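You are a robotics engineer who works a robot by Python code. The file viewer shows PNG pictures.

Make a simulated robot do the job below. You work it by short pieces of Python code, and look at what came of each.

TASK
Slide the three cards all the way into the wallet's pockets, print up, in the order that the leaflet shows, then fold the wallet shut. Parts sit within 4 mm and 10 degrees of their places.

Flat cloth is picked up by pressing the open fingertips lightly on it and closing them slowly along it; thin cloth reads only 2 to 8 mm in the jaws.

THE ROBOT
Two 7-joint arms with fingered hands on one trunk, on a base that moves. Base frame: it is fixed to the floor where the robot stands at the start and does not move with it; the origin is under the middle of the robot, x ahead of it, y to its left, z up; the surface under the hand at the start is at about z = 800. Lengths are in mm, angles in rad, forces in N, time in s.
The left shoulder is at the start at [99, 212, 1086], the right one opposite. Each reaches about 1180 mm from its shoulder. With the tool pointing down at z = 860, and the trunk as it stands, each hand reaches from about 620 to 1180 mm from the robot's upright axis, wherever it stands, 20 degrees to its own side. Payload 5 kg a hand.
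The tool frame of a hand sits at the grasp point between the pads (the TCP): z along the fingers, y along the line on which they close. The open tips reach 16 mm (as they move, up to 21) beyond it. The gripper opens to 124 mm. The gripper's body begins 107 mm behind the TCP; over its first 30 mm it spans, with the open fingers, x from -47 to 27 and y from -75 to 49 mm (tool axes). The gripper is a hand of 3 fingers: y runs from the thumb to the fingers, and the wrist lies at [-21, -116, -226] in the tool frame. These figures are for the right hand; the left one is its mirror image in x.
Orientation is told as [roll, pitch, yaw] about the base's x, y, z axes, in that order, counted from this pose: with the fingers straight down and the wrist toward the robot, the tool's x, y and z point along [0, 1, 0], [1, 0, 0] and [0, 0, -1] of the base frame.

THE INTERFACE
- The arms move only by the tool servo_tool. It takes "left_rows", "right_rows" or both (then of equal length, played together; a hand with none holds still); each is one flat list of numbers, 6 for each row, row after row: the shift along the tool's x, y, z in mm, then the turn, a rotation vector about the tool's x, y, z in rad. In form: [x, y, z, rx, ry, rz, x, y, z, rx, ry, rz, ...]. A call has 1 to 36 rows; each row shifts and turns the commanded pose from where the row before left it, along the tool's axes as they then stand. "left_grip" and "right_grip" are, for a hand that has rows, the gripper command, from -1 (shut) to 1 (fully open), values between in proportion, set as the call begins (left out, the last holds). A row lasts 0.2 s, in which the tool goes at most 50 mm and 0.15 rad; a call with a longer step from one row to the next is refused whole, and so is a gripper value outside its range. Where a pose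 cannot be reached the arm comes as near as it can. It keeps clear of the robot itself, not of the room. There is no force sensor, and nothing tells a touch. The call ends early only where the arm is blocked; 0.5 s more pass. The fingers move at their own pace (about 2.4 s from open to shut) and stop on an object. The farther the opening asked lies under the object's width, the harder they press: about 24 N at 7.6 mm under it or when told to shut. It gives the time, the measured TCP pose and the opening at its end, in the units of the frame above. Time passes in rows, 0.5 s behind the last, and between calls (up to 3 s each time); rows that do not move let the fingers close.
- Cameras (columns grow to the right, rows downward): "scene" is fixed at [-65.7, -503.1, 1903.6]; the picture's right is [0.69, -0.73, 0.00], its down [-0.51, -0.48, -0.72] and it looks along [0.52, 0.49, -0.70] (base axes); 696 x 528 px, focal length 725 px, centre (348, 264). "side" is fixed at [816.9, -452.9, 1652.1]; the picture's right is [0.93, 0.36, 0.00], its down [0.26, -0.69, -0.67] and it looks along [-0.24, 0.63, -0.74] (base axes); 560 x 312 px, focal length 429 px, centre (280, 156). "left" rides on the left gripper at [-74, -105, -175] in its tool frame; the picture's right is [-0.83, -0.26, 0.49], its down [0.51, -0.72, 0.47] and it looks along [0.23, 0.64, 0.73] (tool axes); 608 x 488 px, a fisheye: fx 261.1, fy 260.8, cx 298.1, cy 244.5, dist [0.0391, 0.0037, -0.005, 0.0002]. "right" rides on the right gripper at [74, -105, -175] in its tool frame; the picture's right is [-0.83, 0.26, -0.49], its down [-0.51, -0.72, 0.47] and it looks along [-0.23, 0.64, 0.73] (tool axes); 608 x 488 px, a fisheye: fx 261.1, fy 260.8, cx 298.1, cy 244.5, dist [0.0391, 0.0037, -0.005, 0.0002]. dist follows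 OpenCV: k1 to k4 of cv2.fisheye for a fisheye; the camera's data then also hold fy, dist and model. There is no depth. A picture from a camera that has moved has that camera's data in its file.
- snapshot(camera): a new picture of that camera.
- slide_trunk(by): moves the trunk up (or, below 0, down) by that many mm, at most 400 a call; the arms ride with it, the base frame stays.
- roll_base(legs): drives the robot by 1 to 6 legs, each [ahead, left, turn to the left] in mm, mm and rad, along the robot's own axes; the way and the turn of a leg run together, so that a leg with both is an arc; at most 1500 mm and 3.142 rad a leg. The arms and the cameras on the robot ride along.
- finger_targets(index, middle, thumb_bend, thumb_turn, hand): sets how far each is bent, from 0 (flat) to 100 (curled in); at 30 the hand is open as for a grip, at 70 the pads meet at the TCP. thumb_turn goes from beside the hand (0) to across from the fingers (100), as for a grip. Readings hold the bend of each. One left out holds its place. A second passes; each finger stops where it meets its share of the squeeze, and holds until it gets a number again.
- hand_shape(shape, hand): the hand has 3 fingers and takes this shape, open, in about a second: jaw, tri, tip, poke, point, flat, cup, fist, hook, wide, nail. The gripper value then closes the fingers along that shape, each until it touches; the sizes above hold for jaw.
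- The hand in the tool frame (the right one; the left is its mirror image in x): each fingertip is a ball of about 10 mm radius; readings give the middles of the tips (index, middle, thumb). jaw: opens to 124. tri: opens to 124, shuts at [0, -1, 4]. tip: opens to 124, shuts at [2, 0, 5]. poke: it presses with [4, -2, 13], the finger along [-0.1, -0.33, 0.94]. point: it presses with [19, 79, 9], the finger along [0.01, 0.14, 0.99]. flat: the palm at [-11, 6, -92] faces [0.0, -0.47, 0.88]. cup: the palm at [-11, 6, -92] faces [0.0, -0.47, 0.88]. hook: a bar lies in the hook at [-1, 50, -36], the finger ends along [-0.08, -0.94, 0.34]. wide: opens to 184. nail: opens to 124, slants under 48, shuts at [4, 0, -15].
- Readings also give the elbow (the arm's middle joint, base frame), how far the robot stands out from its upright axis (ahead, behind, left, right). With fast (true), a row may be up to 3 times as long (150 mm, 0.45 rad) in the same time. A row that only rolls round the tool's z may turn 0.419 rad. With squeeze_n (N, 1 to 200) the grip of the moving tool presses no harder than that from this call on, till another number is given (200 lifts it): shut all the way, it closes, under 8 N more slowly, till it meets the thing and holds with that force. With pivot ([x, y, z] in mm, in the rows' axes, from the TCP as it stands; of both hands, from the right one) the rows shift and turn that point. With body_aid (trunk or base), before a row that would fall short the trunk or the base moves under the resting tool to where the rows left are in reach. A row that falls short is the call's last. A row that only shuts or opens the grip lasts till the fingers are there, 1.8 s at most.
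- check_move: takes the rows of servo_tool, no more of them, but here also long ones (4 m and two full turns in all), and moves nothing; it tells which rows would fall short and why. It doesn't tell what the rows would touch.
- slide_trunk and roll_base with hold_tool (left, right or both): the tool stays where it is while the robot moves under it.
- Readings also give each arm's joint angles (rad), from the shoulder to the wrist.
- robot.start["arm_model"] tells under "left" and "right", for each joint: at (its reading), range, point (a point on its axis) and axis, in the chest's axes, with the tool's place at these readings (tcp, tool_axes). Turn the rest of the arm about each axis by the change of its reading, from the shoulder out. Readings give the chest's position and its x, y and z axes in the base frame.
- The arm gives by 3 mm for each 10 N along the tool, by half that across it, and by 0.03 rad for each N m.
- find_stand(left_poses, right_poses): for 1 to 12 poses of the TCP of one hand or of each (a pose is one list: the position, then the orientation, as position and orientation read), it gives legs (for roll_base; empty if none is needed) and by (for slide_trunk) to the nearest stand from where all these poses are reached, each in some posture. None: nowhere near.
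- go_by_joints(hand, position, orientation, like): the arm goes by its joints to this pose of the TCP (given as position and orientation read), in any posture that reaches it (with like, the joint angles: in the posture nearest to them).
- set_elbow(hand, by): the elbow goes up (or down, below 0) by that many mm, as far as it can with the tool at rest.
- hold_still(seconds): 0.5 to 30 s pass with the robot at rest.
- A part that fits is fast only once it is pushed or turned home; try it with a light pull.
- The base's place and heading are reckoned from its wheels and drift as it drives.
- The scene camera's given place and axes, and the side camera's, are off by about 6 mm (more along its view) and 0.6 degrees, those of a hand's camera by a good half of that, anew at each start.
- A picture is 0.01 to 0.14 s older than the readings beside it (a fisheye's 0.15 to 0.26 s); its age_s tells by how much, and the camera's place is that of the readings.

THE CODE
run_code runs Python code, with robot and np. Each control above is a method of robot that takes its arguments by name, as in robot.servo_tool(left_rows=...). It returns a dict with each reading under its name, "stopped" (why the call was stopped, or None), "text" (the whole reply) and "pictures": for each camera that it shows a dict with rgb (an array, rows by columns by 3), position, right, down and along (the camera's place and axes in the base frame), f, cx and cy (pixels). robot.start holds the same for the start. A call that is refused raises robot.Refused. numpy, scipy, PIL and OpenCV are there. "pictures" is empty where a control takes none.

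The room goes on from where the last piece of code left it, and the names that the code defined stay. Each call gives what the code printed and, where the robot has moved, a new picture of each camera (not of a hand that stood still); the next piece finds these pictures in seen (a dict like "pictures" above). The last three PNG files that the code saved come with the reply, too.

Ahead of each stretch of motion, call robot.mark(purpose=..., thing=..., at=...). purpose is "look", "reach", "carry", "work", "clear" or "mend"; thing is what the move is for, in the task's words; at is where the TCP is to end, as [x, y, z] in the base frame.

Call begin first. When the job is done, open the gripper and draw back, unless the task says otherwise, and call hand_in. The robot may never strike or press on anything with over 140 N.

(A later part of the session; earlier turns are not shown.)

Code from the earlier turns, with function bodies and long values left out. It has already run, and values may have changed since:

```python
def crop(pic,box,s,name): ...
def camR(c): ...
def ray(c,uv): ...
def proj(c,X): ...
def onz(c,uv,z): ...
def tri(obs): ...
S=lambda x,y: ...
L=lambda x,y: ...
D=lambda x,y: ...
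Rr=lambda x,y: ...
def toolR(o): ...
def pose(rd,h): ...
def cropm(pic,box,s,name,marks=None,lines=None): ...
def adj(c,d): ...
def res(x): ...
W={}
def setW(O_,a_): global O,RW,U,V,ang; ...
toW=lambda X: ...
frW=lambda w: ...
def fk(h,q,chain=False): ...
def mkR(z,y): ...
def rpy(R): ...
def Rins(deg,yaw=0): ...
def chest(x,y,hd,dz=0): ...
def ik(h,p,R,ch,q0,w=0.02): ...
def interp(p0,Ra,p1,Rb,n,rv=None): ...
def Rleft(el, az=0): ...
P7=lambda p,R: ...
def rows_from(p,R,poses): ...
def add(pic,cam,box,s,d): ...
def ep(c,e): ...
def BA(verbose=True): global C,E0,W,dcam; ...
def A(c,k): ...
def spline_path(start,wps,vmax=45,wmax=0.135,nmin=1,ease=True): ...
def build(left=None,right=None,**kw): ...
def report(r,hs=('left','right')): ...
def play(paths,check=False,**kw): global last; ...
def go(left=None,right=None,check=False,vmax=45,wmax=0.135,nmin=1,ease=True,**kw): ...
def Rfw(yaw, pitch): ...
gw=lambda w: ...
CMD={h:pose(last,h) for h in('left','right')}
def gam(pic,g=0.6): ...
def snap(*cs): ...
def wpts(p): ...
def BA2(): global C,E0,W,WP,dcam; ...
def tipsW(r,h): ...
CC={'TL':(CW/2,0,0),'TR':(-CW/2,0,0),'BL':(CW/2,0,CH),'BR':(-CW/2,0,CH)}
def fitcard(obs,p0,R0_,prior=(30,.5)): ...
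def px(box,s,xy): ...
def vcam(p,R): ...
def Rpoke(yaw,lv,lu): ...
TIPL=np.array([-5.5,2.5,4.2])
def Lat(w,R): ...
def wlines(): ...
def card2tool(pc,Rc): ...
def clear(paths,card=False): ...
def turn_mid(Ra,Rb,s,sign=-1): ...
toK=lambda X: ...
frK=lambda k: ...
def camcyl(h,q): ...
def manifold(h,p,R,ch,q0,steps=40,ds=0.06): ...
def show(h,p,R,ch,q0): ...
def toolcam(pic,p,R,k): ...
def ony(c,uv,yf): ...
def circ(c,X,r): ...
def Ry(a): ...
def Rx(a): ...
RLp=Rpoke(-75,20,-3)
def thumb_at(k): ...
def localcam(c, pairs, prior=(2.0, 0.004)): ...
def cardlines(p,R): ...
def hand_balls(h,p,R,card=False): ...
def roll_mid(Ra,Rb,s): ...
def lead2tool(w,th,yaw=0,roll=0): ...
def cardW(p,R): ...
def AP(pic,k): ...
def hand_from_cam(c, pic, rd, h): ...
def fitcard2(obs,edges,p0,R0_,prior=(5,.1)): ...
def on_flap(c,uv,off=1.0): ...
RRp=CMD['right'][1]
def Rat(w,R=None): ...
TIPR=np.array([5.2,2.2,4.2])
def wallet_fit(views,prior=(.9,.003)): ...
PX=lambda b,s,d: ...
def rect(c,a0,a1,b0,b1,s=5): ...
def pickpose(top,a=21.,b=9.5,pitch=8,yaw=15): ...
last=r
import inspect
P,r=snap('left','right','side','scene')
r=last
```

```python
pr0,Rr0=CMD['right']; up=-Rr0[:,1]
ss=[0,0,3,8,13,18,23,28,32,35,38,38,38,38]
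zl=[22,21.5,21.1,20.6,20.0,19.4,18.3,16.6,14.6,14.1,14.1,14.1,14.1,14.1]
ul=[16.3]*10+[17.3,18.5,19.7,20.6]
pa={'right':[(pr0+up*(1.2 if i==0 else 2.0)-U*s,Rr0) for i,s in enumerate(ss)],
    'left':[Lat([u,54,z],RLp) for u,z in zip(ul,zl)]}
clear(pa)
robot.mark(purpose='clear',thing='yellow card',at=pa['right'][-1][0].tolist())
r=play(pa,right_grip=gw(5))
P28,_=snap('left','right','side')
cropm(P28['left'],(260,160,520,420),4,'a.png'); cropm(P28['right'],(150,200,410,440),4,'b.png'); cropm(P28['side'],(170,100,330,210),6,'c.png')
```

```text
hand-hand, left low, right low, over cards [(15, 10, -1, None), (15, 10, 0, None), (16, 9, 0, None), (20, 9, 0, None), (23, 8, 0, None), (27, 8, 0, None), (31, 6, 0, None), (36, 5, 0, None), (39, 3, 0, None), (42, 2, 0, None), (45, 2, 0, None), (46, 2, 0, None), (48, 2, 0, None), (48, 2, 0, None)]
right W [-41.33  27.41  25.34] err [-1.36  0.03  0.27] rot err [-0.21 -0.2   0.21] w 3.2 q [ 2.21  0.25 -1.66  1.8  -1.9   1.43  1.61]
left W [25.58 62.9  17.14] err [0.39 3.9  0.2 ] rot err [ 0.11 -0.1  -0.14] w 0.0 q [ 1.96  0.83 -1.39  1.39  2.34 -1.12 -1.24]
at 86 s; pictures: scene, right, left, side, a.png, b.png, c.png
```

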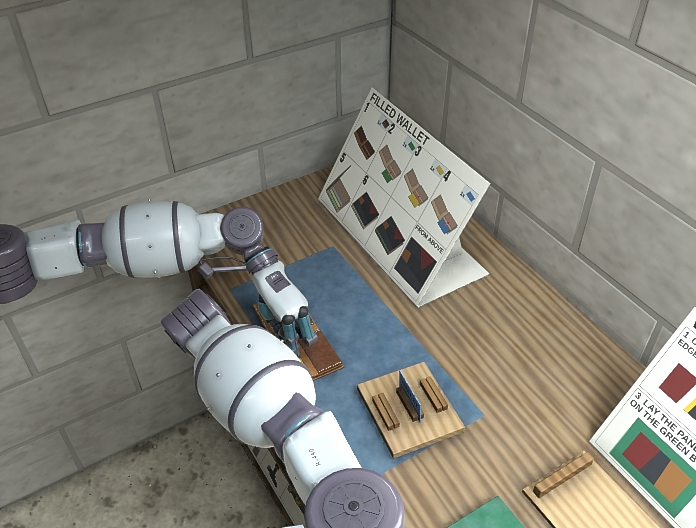

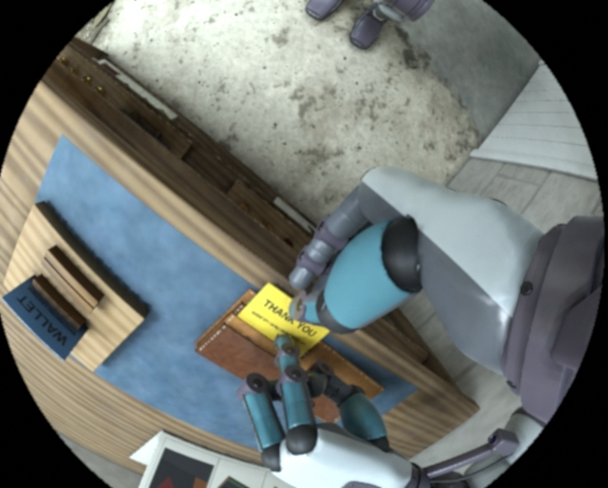

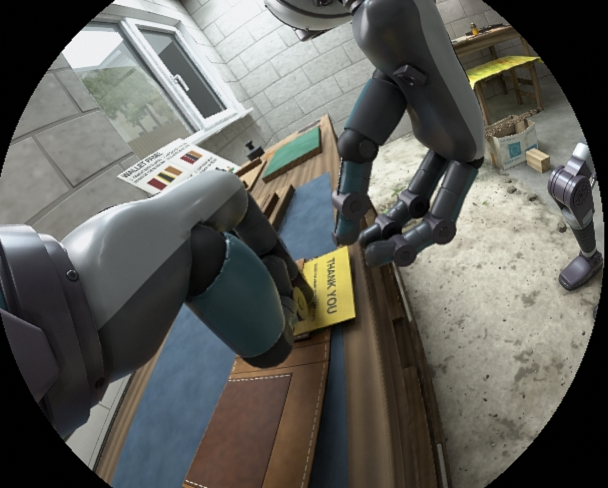

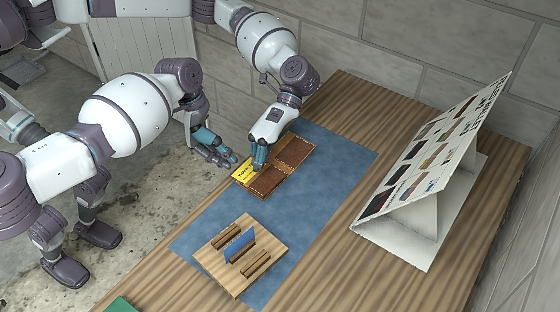

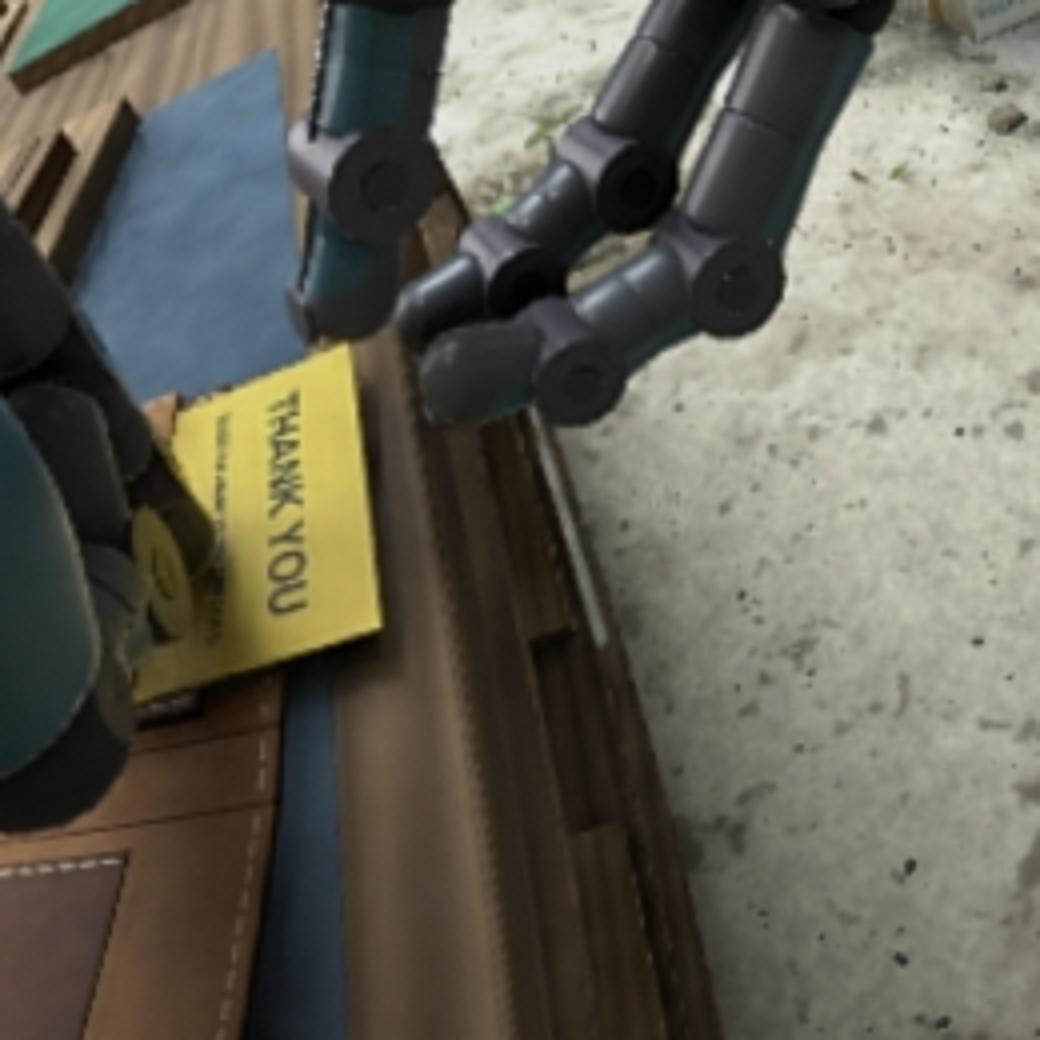

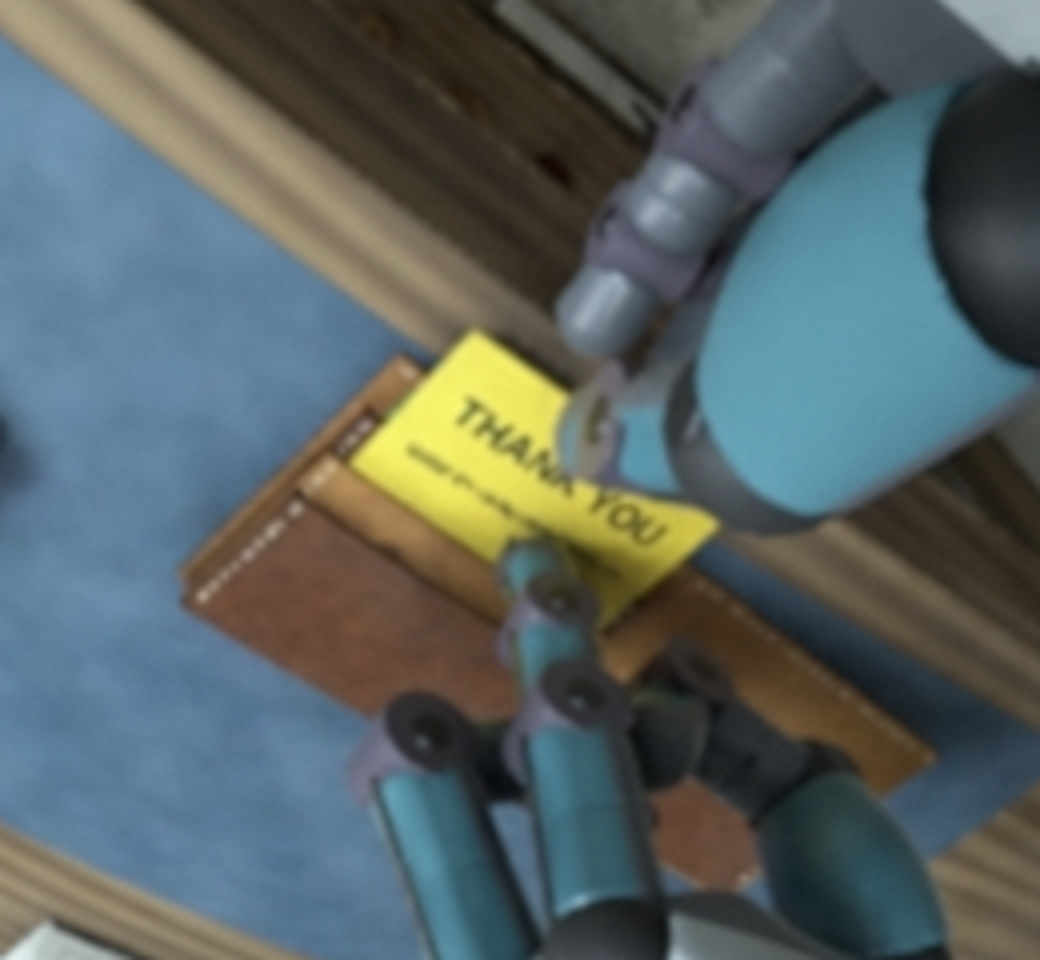

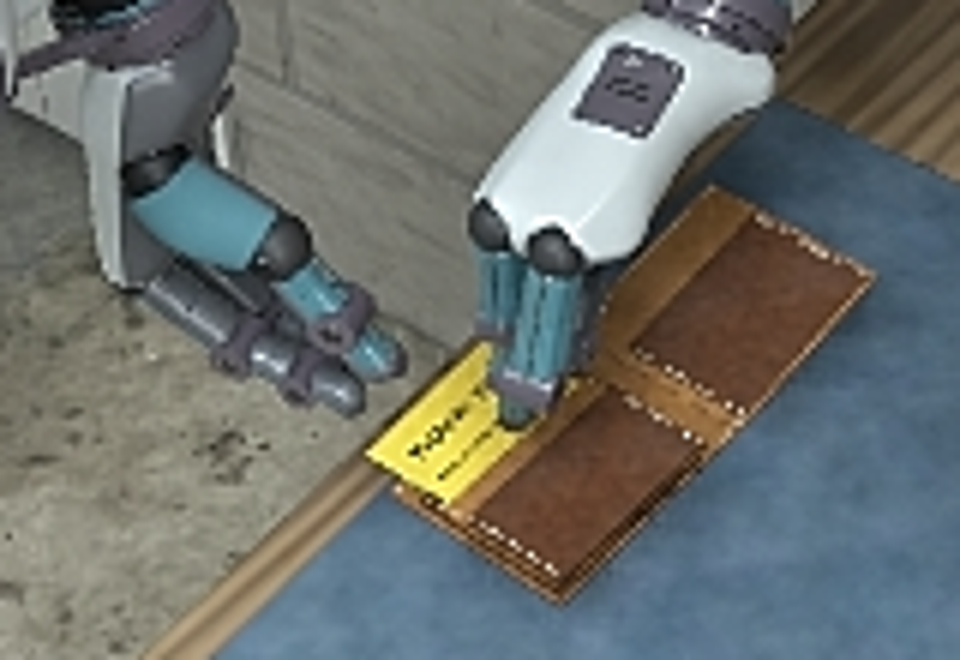

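```python
bL=(270,225,385,370); bR=(185,270,345,380)
cl,cr=A(P28['left'],'left'),A(P28['right'],'right')
ks=['base near R','base far R','top pocket far R','top pocket near R','mid pocket near R','low pocket near R','low pocket near L','hinge1 near','hinge2 near','flap near','flap pocket']
cropm(gam(P28['left'],.75),bL,8,'a.png',marks=[proj(cl,W[k])[0] for k in ks]); cropm(gam(P28['right'],.8),bR,8,'b.png',marks=[proj(cr,W[k])[0] for k in ks])
for k in ks: print(k,(proj(cl,W[k])[0]-bL[:2])*8,(proj(cr,W[k])[0]-bR[:2])*8)
```

```text
base near R [528.42 206.31] [522.43 150.28]
base far R [-68.89 428.46] [ 70.09 587.49]
top pocket far R [-110.18  387.31] [ 82.34 651.46]
top pocket near R [198.46 268.8 ] [315.47 432.9 ]
mid pocket near R [298.39 257.17] [384.28 352.03]
low pocket near R [400.57 245.12] [454.72 269.34]
low pocket near L [336.53 894.58] [1002.62  651.8 ]
hinge1 near [505.98 934.26] [1112.22  585.28]
hinge2 near [ 498.41 1087.86] [1184.69  635.62]
flap near [ 202.36 2379.69] [1613.16  994.27]
flap pocket [ 202.69 1182.08] [1071.67  772.88]
at 86 s; pictures: a.png, b.png
```

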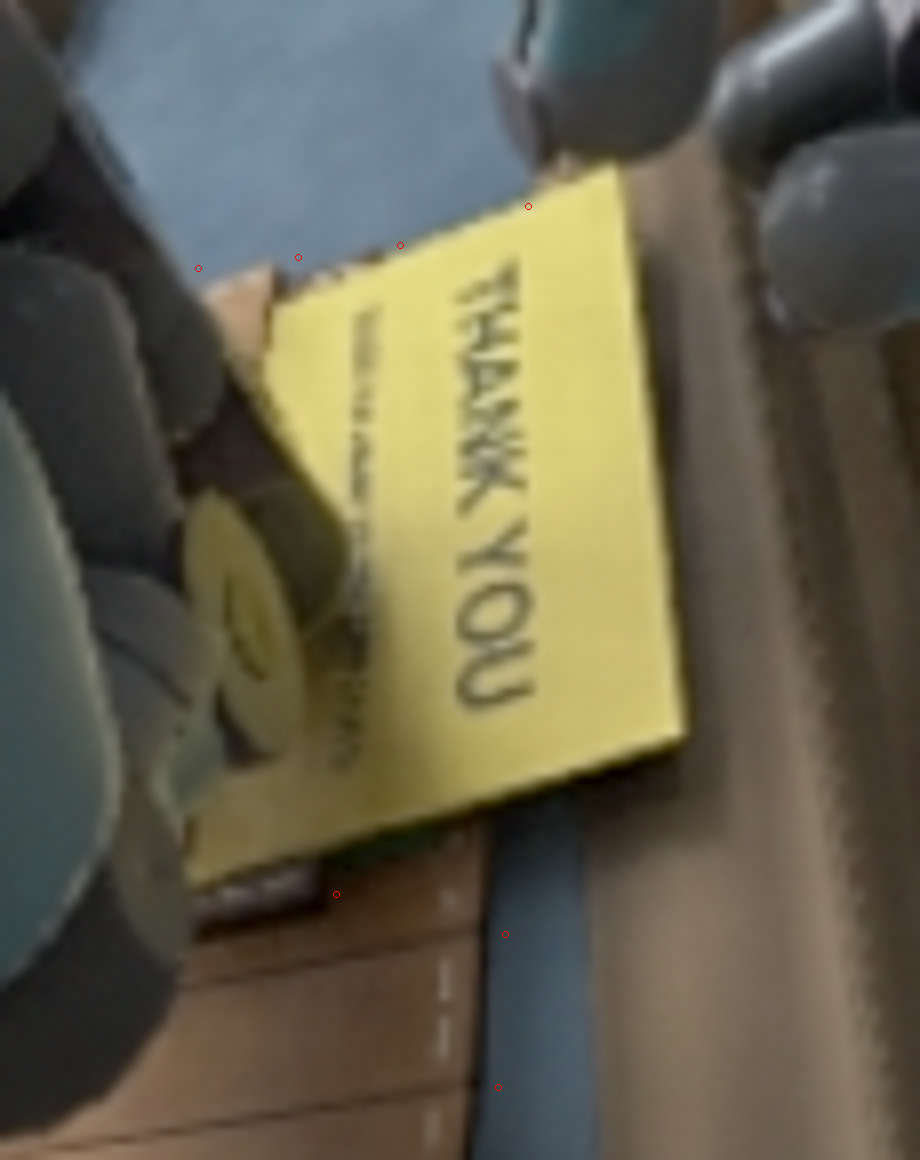

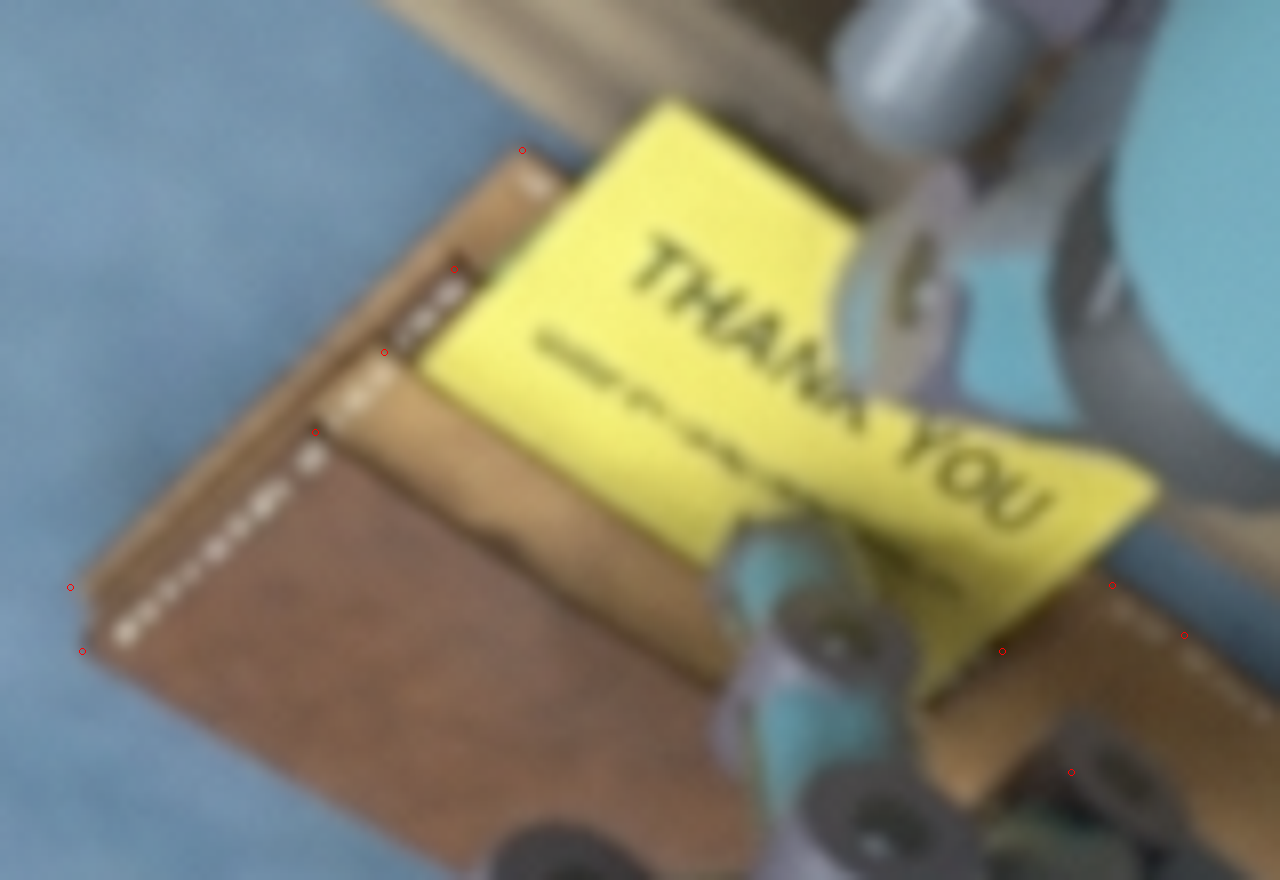

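```python
cl2,cr2=wallet_fit([(cl,PX(bL,8,{'mid pocket near R':(276,266),'low pocket near R':(382,254),'low pocket near L':(322,893),'hinge1 near':(484,930),'hinge2 near':(474,1083)})),
 (cr,PX(bR,8,{'base near R':(524,142),'base far R':(73,585),'top pocket far R':(82,646),'top pocket near R':(316,422),'mid pocket near R':(385,345),'low pocket near R':(455,260),'hinge1 near':(1112,580)}))])
for nm,a,b in(('TL',(617,160),(673,92)),('TR',(686,736),(1163,486))):
    X,e=tri([(cl2,px(bL,8,a)),(cr2,px(bR,8,b))]); print(nm,toW(X),e)
print(toW(onz(cr2,px(bR,8,(417,363)),frW([0,0,5.4])[2])),toW(onz(cr2,px(bR,8,(925,700)),frW([0,0,5.4])[2])))
print(toW(hand_from_cam(cr2,P28['right'],last,'right')[0]),toW(CMD['right'][0]))
```

```text
wallet moved [ 1.05 -1.1   0.  ] 0.18 rms 0.71
TL [-18.4    6.23   5.79] [0.7 0.7]
TR [-19.95  91.33   5.63] [2.23 2.23]
[29.48  8.84  5.4 ] [29.24 95.79  5.4 ]
[-40.76  28.11  25.68] [-41.09  28.75  25.07]
at 86 s; pictures: none, as the robot has not moved
```

```python
robot.mark(purpose='reach',thing='yellow card',at=Rat([-32,50,10.8])[0].tolist())
last=robot.hand_shape(shape='poke',hand='right')
l0=toW(CMD['left'][0]+CMD['left'][1]@TIPL); print(l0)
wl=[Lat(l0+[0,0,9],RLp),Lat([45,55,31],RLp),Lat([72,55,28],RLp),Lat([74,55,24.5],RLp),Lat([74,55,22],RLp)]
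pa=build(wl,[Rat([-37,44,17]),Rat([-33,50,10.8])],vmax=20)
pa['left']+= [Lat([74,55,20.6],RLp),Lat([74,55,19.6],RLp)]; pa['right']+=[pa['right'][-1]]*2
clear(pa)
r=play(pa)
P29,_=snap('left','right')
bL=(315,215,460,365); bR=(195,245,365,395)
cropm(gam(P29['left'],.75),bL,8,'a.png'); cropm(gam(P29['right'],.8),bR,7,'b.png')
```

```text
[19.57 55.18 14.1 ]
hand-hand, left low, right low, over cards [(47, 10, -1, None), (60, 18, -4, None), (75, 19, -7, None), (90, 17, -12, None), (91, 10, -15, None), (91, 9, -15, None), (91, 8, -15, None)]
left W [80.45 62.29 22.84] err [1.84 2.3  0.4 ] rot err [ 0.11 -0.33 -0.01] w 0.0 q [ 1.98  0.7  -1.38  1.18  2.35 -1.19 -1.28]
right W [-37.03  53.21  15.84] err [-0.47 -0.96  0.64] rot err [-0.13  0.13  0.01] w 0.1 q [ 2.21  0.21 -1.69  1.78 -2.    1.39  1.65]
at 90 s; pictures: scene, right, left, side, a.png, b.png
```

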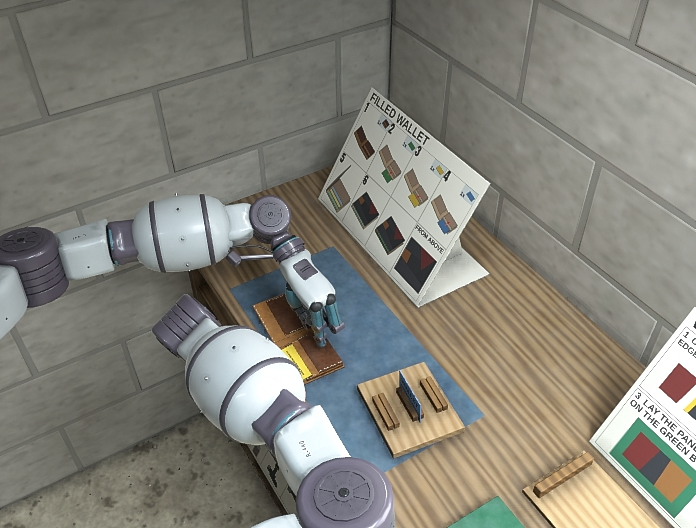

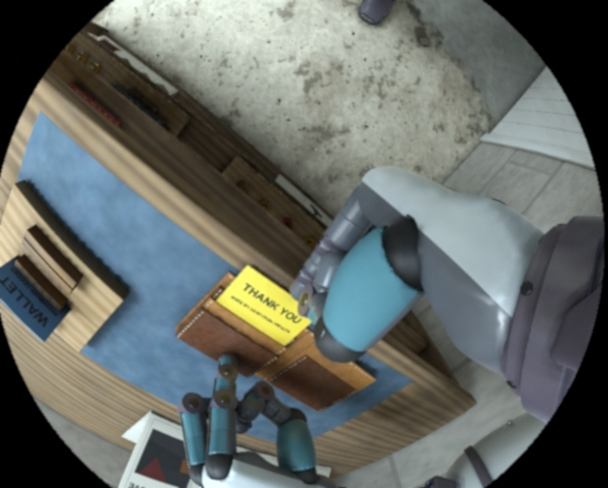

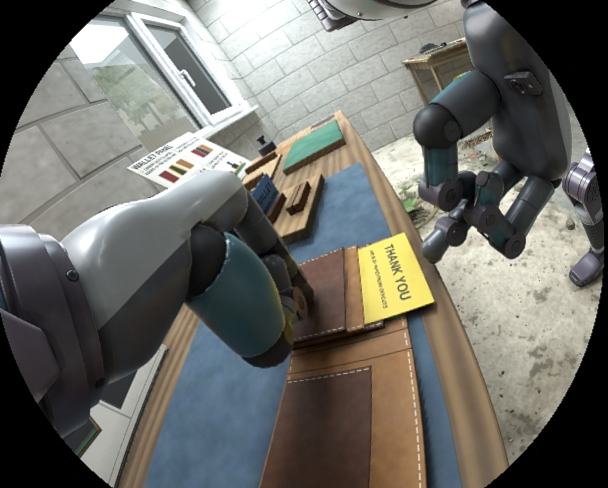

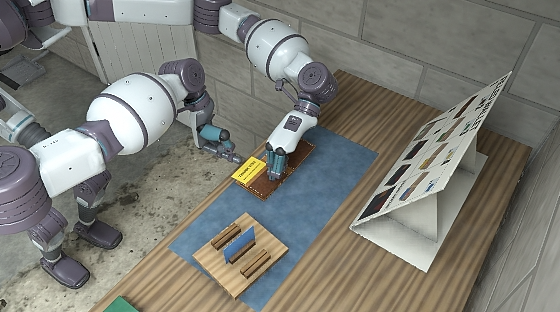

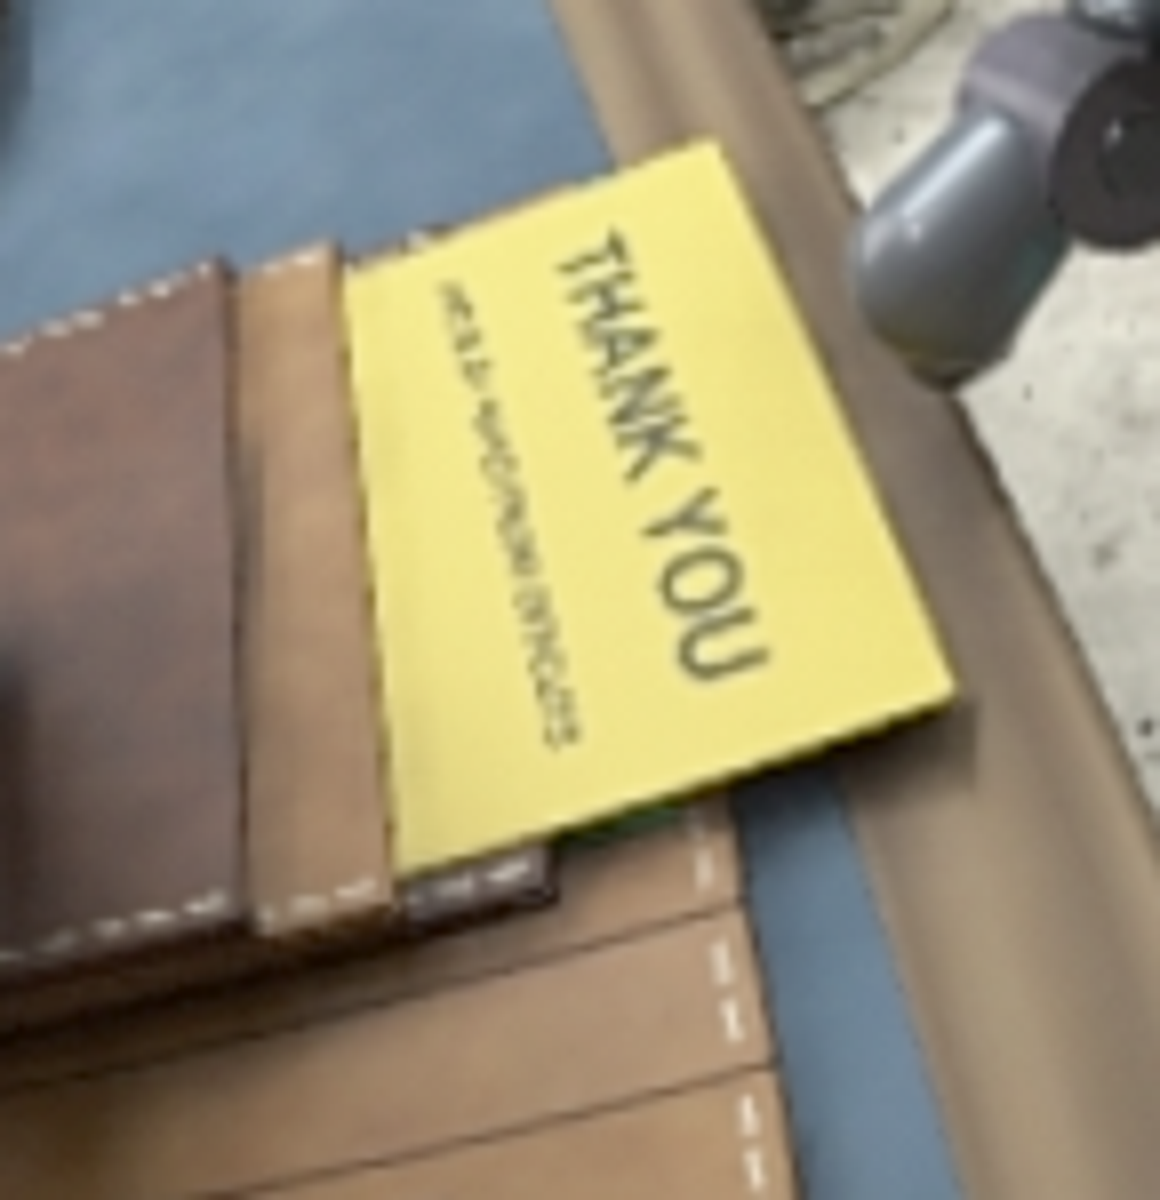

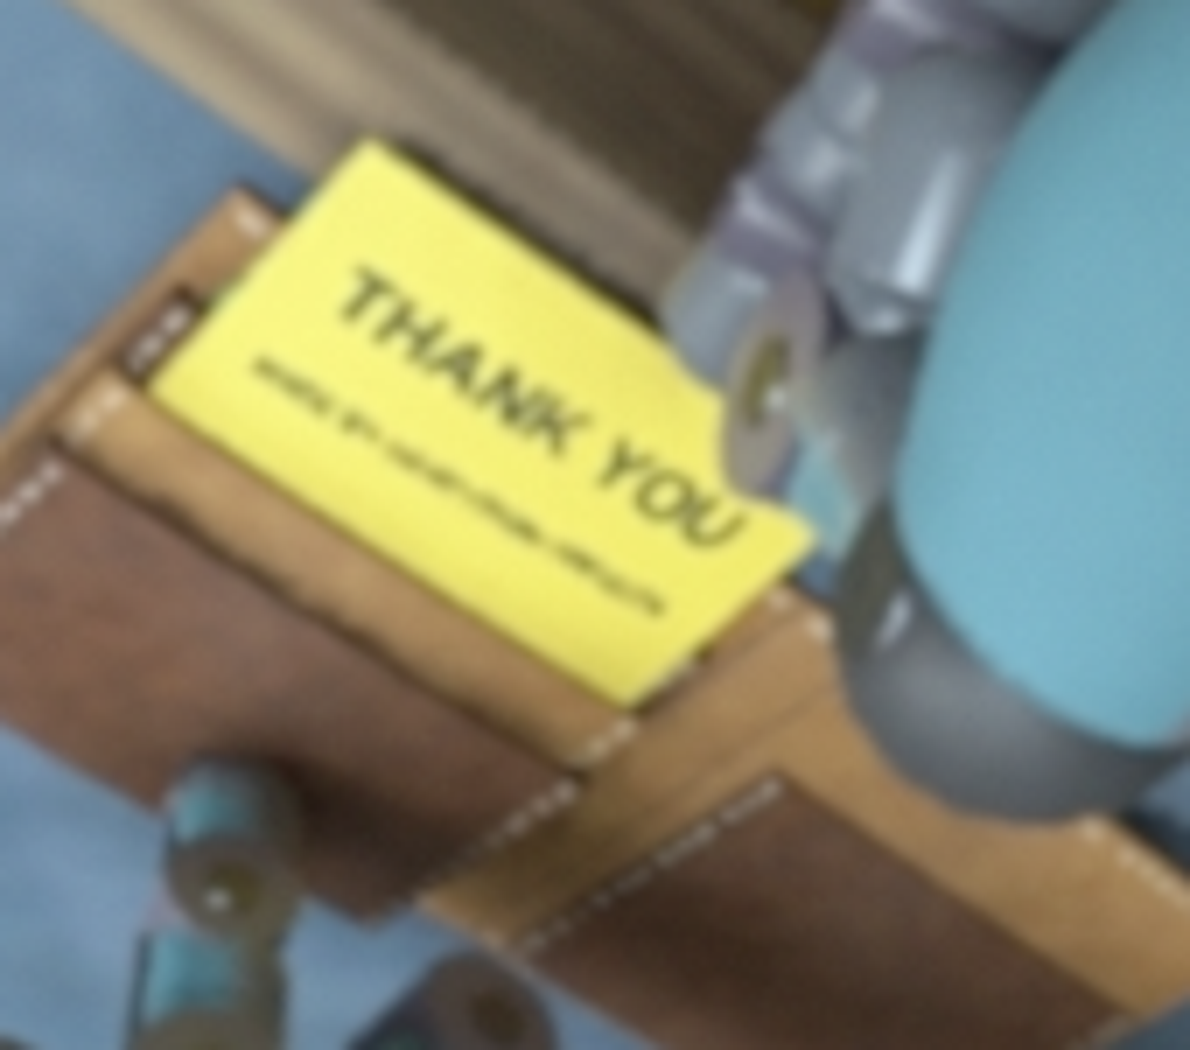

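```python
cl,cr=A(P29['left'],'left'),A(P29['right'],'right')
cl2,cr2=wallet_fit([(cl,PX(bL,8,{'mid pocket near R':(331,240),'top pocket near R':(221,253),'top pocket near L':(242,914),'mid pocket near L':(394,897),'low pocket near L':(553,880),'hinge1 near':(742,905),'hinge2 near':(777,1066)})),
 (cr,PX(bR,7,{'base near R':(240,183),'top pocket near R':(50,440),'mid pocket near R':(108,366),'low pocket near R':(182,283),'flap pocket':(783,765),'top pocket near L':(590,785),'top pocket far L':(372,925)}))])
for nm,a,b in(('TL',(714,134),(368,133)),('TR',(959,695),(820,533))):
    X,e=tri([(cl2,px(bL,8,a)),(cr2,px(bR,7,b))]); print(nm,toW(X),e)
p,R=hand_from_cam(cr2,P29['right'],last,'right'); print('right tip',toW(p+R@np.array(last['right_fingertips'][0])), toW(tipsW(last,'right')[0]), toW(CMD['right'][0]+RRp@TIPR))
p,R=hand_from_cam(cl2,P29['left'],last,'left'); print('left tip',toW(p+R@np.array(last['left_fingertips'][0])))
```

```text
wallet moved [-0.82  0.99  0.  ] 0.93 rms 0.94
TL [-18.18   6.32   3.49] [0.23 0.23]
TR [-17.73  91.45   5.99] [5.17 5.17]
right tip [-32.52  50.56  10.9 ] [-32.24  49.73  12.56] [-32.19  50.29  10.8 ]
left tip [77.13 57.25 19.44]
at 90 s; pictures: none, as the robot has not moved
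```

```python
us=[-31,-28,-25,-21,-17,-13,-9,-5,-1,2.5,5.5,7.5]
zs=[10.8,10.8,10.8,11.0,11.6,12.1,12.3,12.3,12.3,12.3,12.3,12.3]
pa={'right':[Rat([u,49.8,z]) for u,z in zip(us,zs)]}
robot.mark(purpose='work',thing='yellow card',at=pa['right'][-1][0].tolist())
r=play(pa)
P30,_=snap('left','right')
cropm(gam(P30['left'],.75),bL,8,'a.png'); cropm(gam(P30['right'],.8),bR,7,'b.png')
```

```text
right W [ 2.22 54.13 16.44] err [-1.79  0.1  -0.26] rot err [-0.13  0.13  0.01] w 0.1 q [ 2.21  0.21 -1.69  1.7  -1.99  1.36  1.57]
at 92 s; pictures: scene, right, side, a.png, b.png
```

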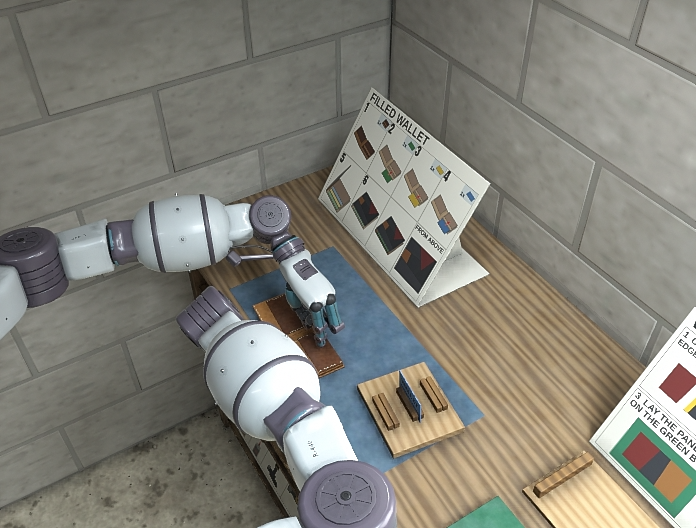

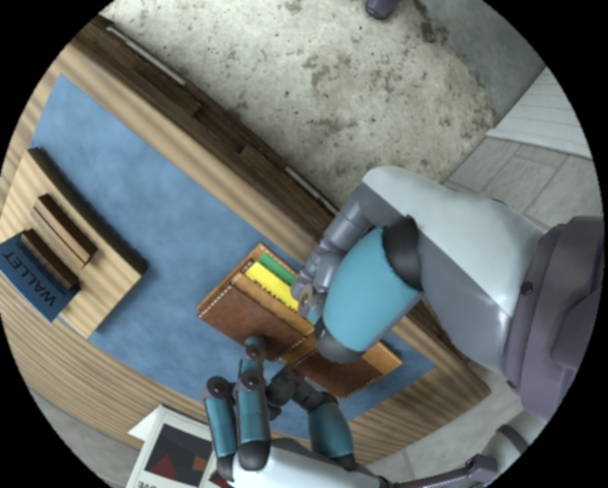

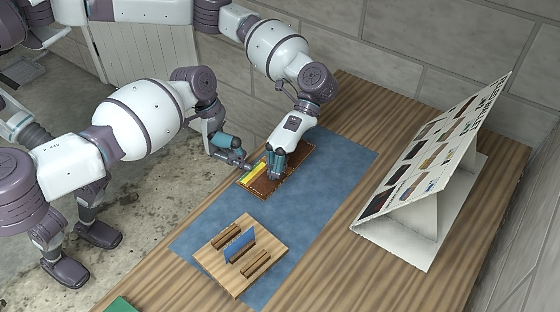

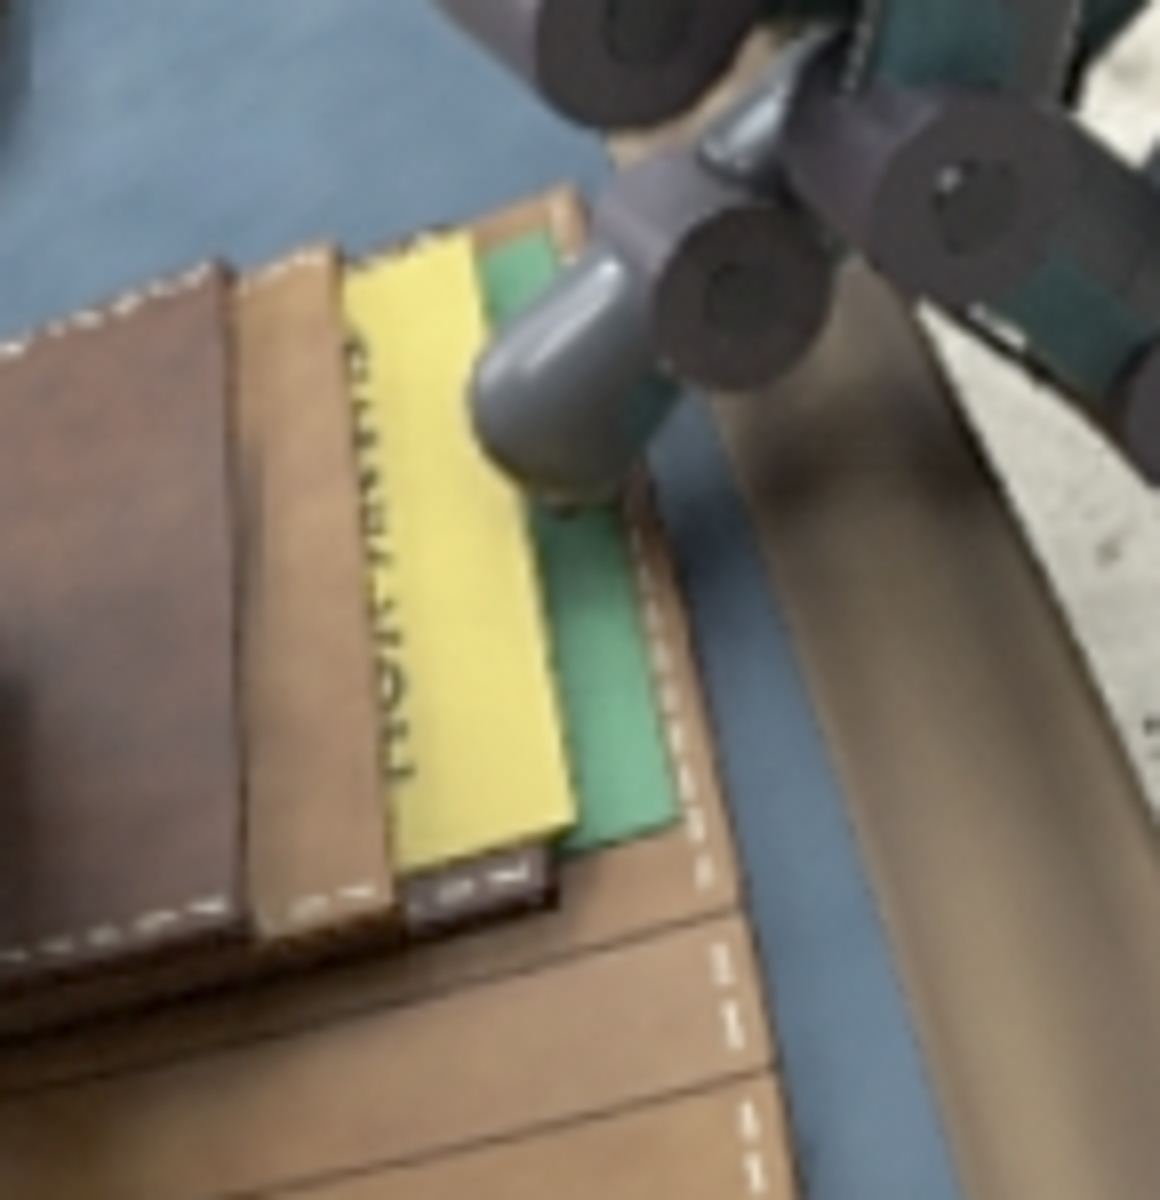

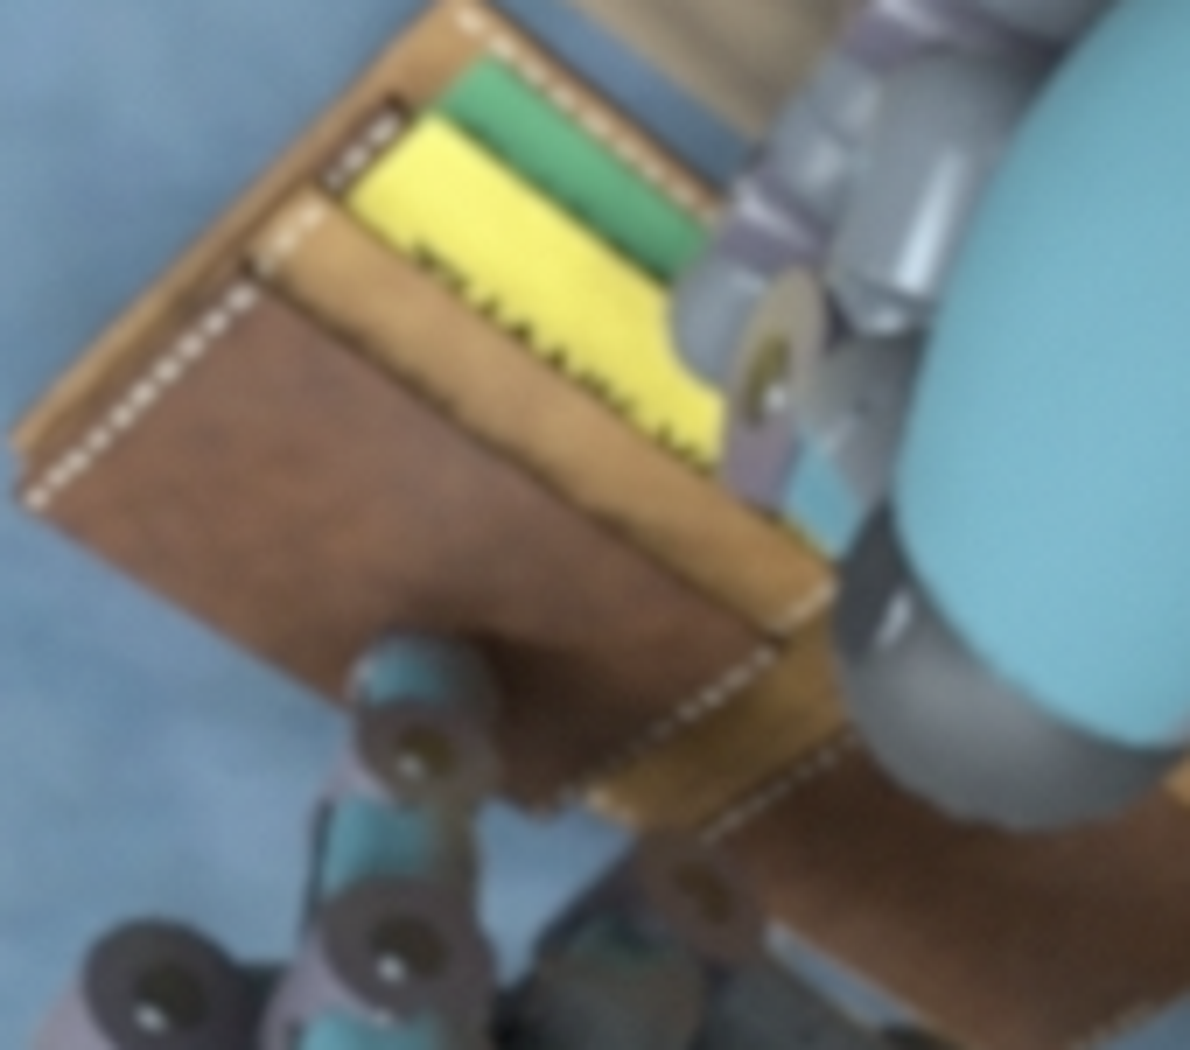

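```python
zc=lambda z:frW([0,0,z])[2]
print('before',[toW(onz(cl2,px(bL,8,a),zc(5.4))) for a in((470,232),(577,820))], 'green',[toW(onz(cl2,px(bL,8,a),zc(1.5))) for a in((548,228),(681,818))])
pa={'right':[Rat([u,49.8,12.3]) for u in (8.7,9.8,10.7,11.2,11.2)]}
robot.mark(purpose='work',thing='yellow card',at=pa['right'][-1][0].tolist())
r=play(pa)
P31,_=snap('left','right')
cropm(gam(P31['left'],.75),bL,8,'a.png'); cropm(gam(P31['right'],.8),(195,235,365,385),7,'b.png')
```

```text
before [array([12.14,  9.16,  5.4 ]), array([12.05, 93.6 ,  5.4 ])] green [array([3.69, 8.84, 1.5 ]), array([ 3.66, 93.88,  1.5 ])]
right W [ 5.5  53.69 16.44] err [-2.21 -0.35 -0.26] rot err [-0.1   0.19  0.  ] w 0.1 q [ 2.21  0.21 -1.69  1.69 -1.98  1.35  1.56]
at 94 s; pictures: scene, right, side, a.png, b.png
```

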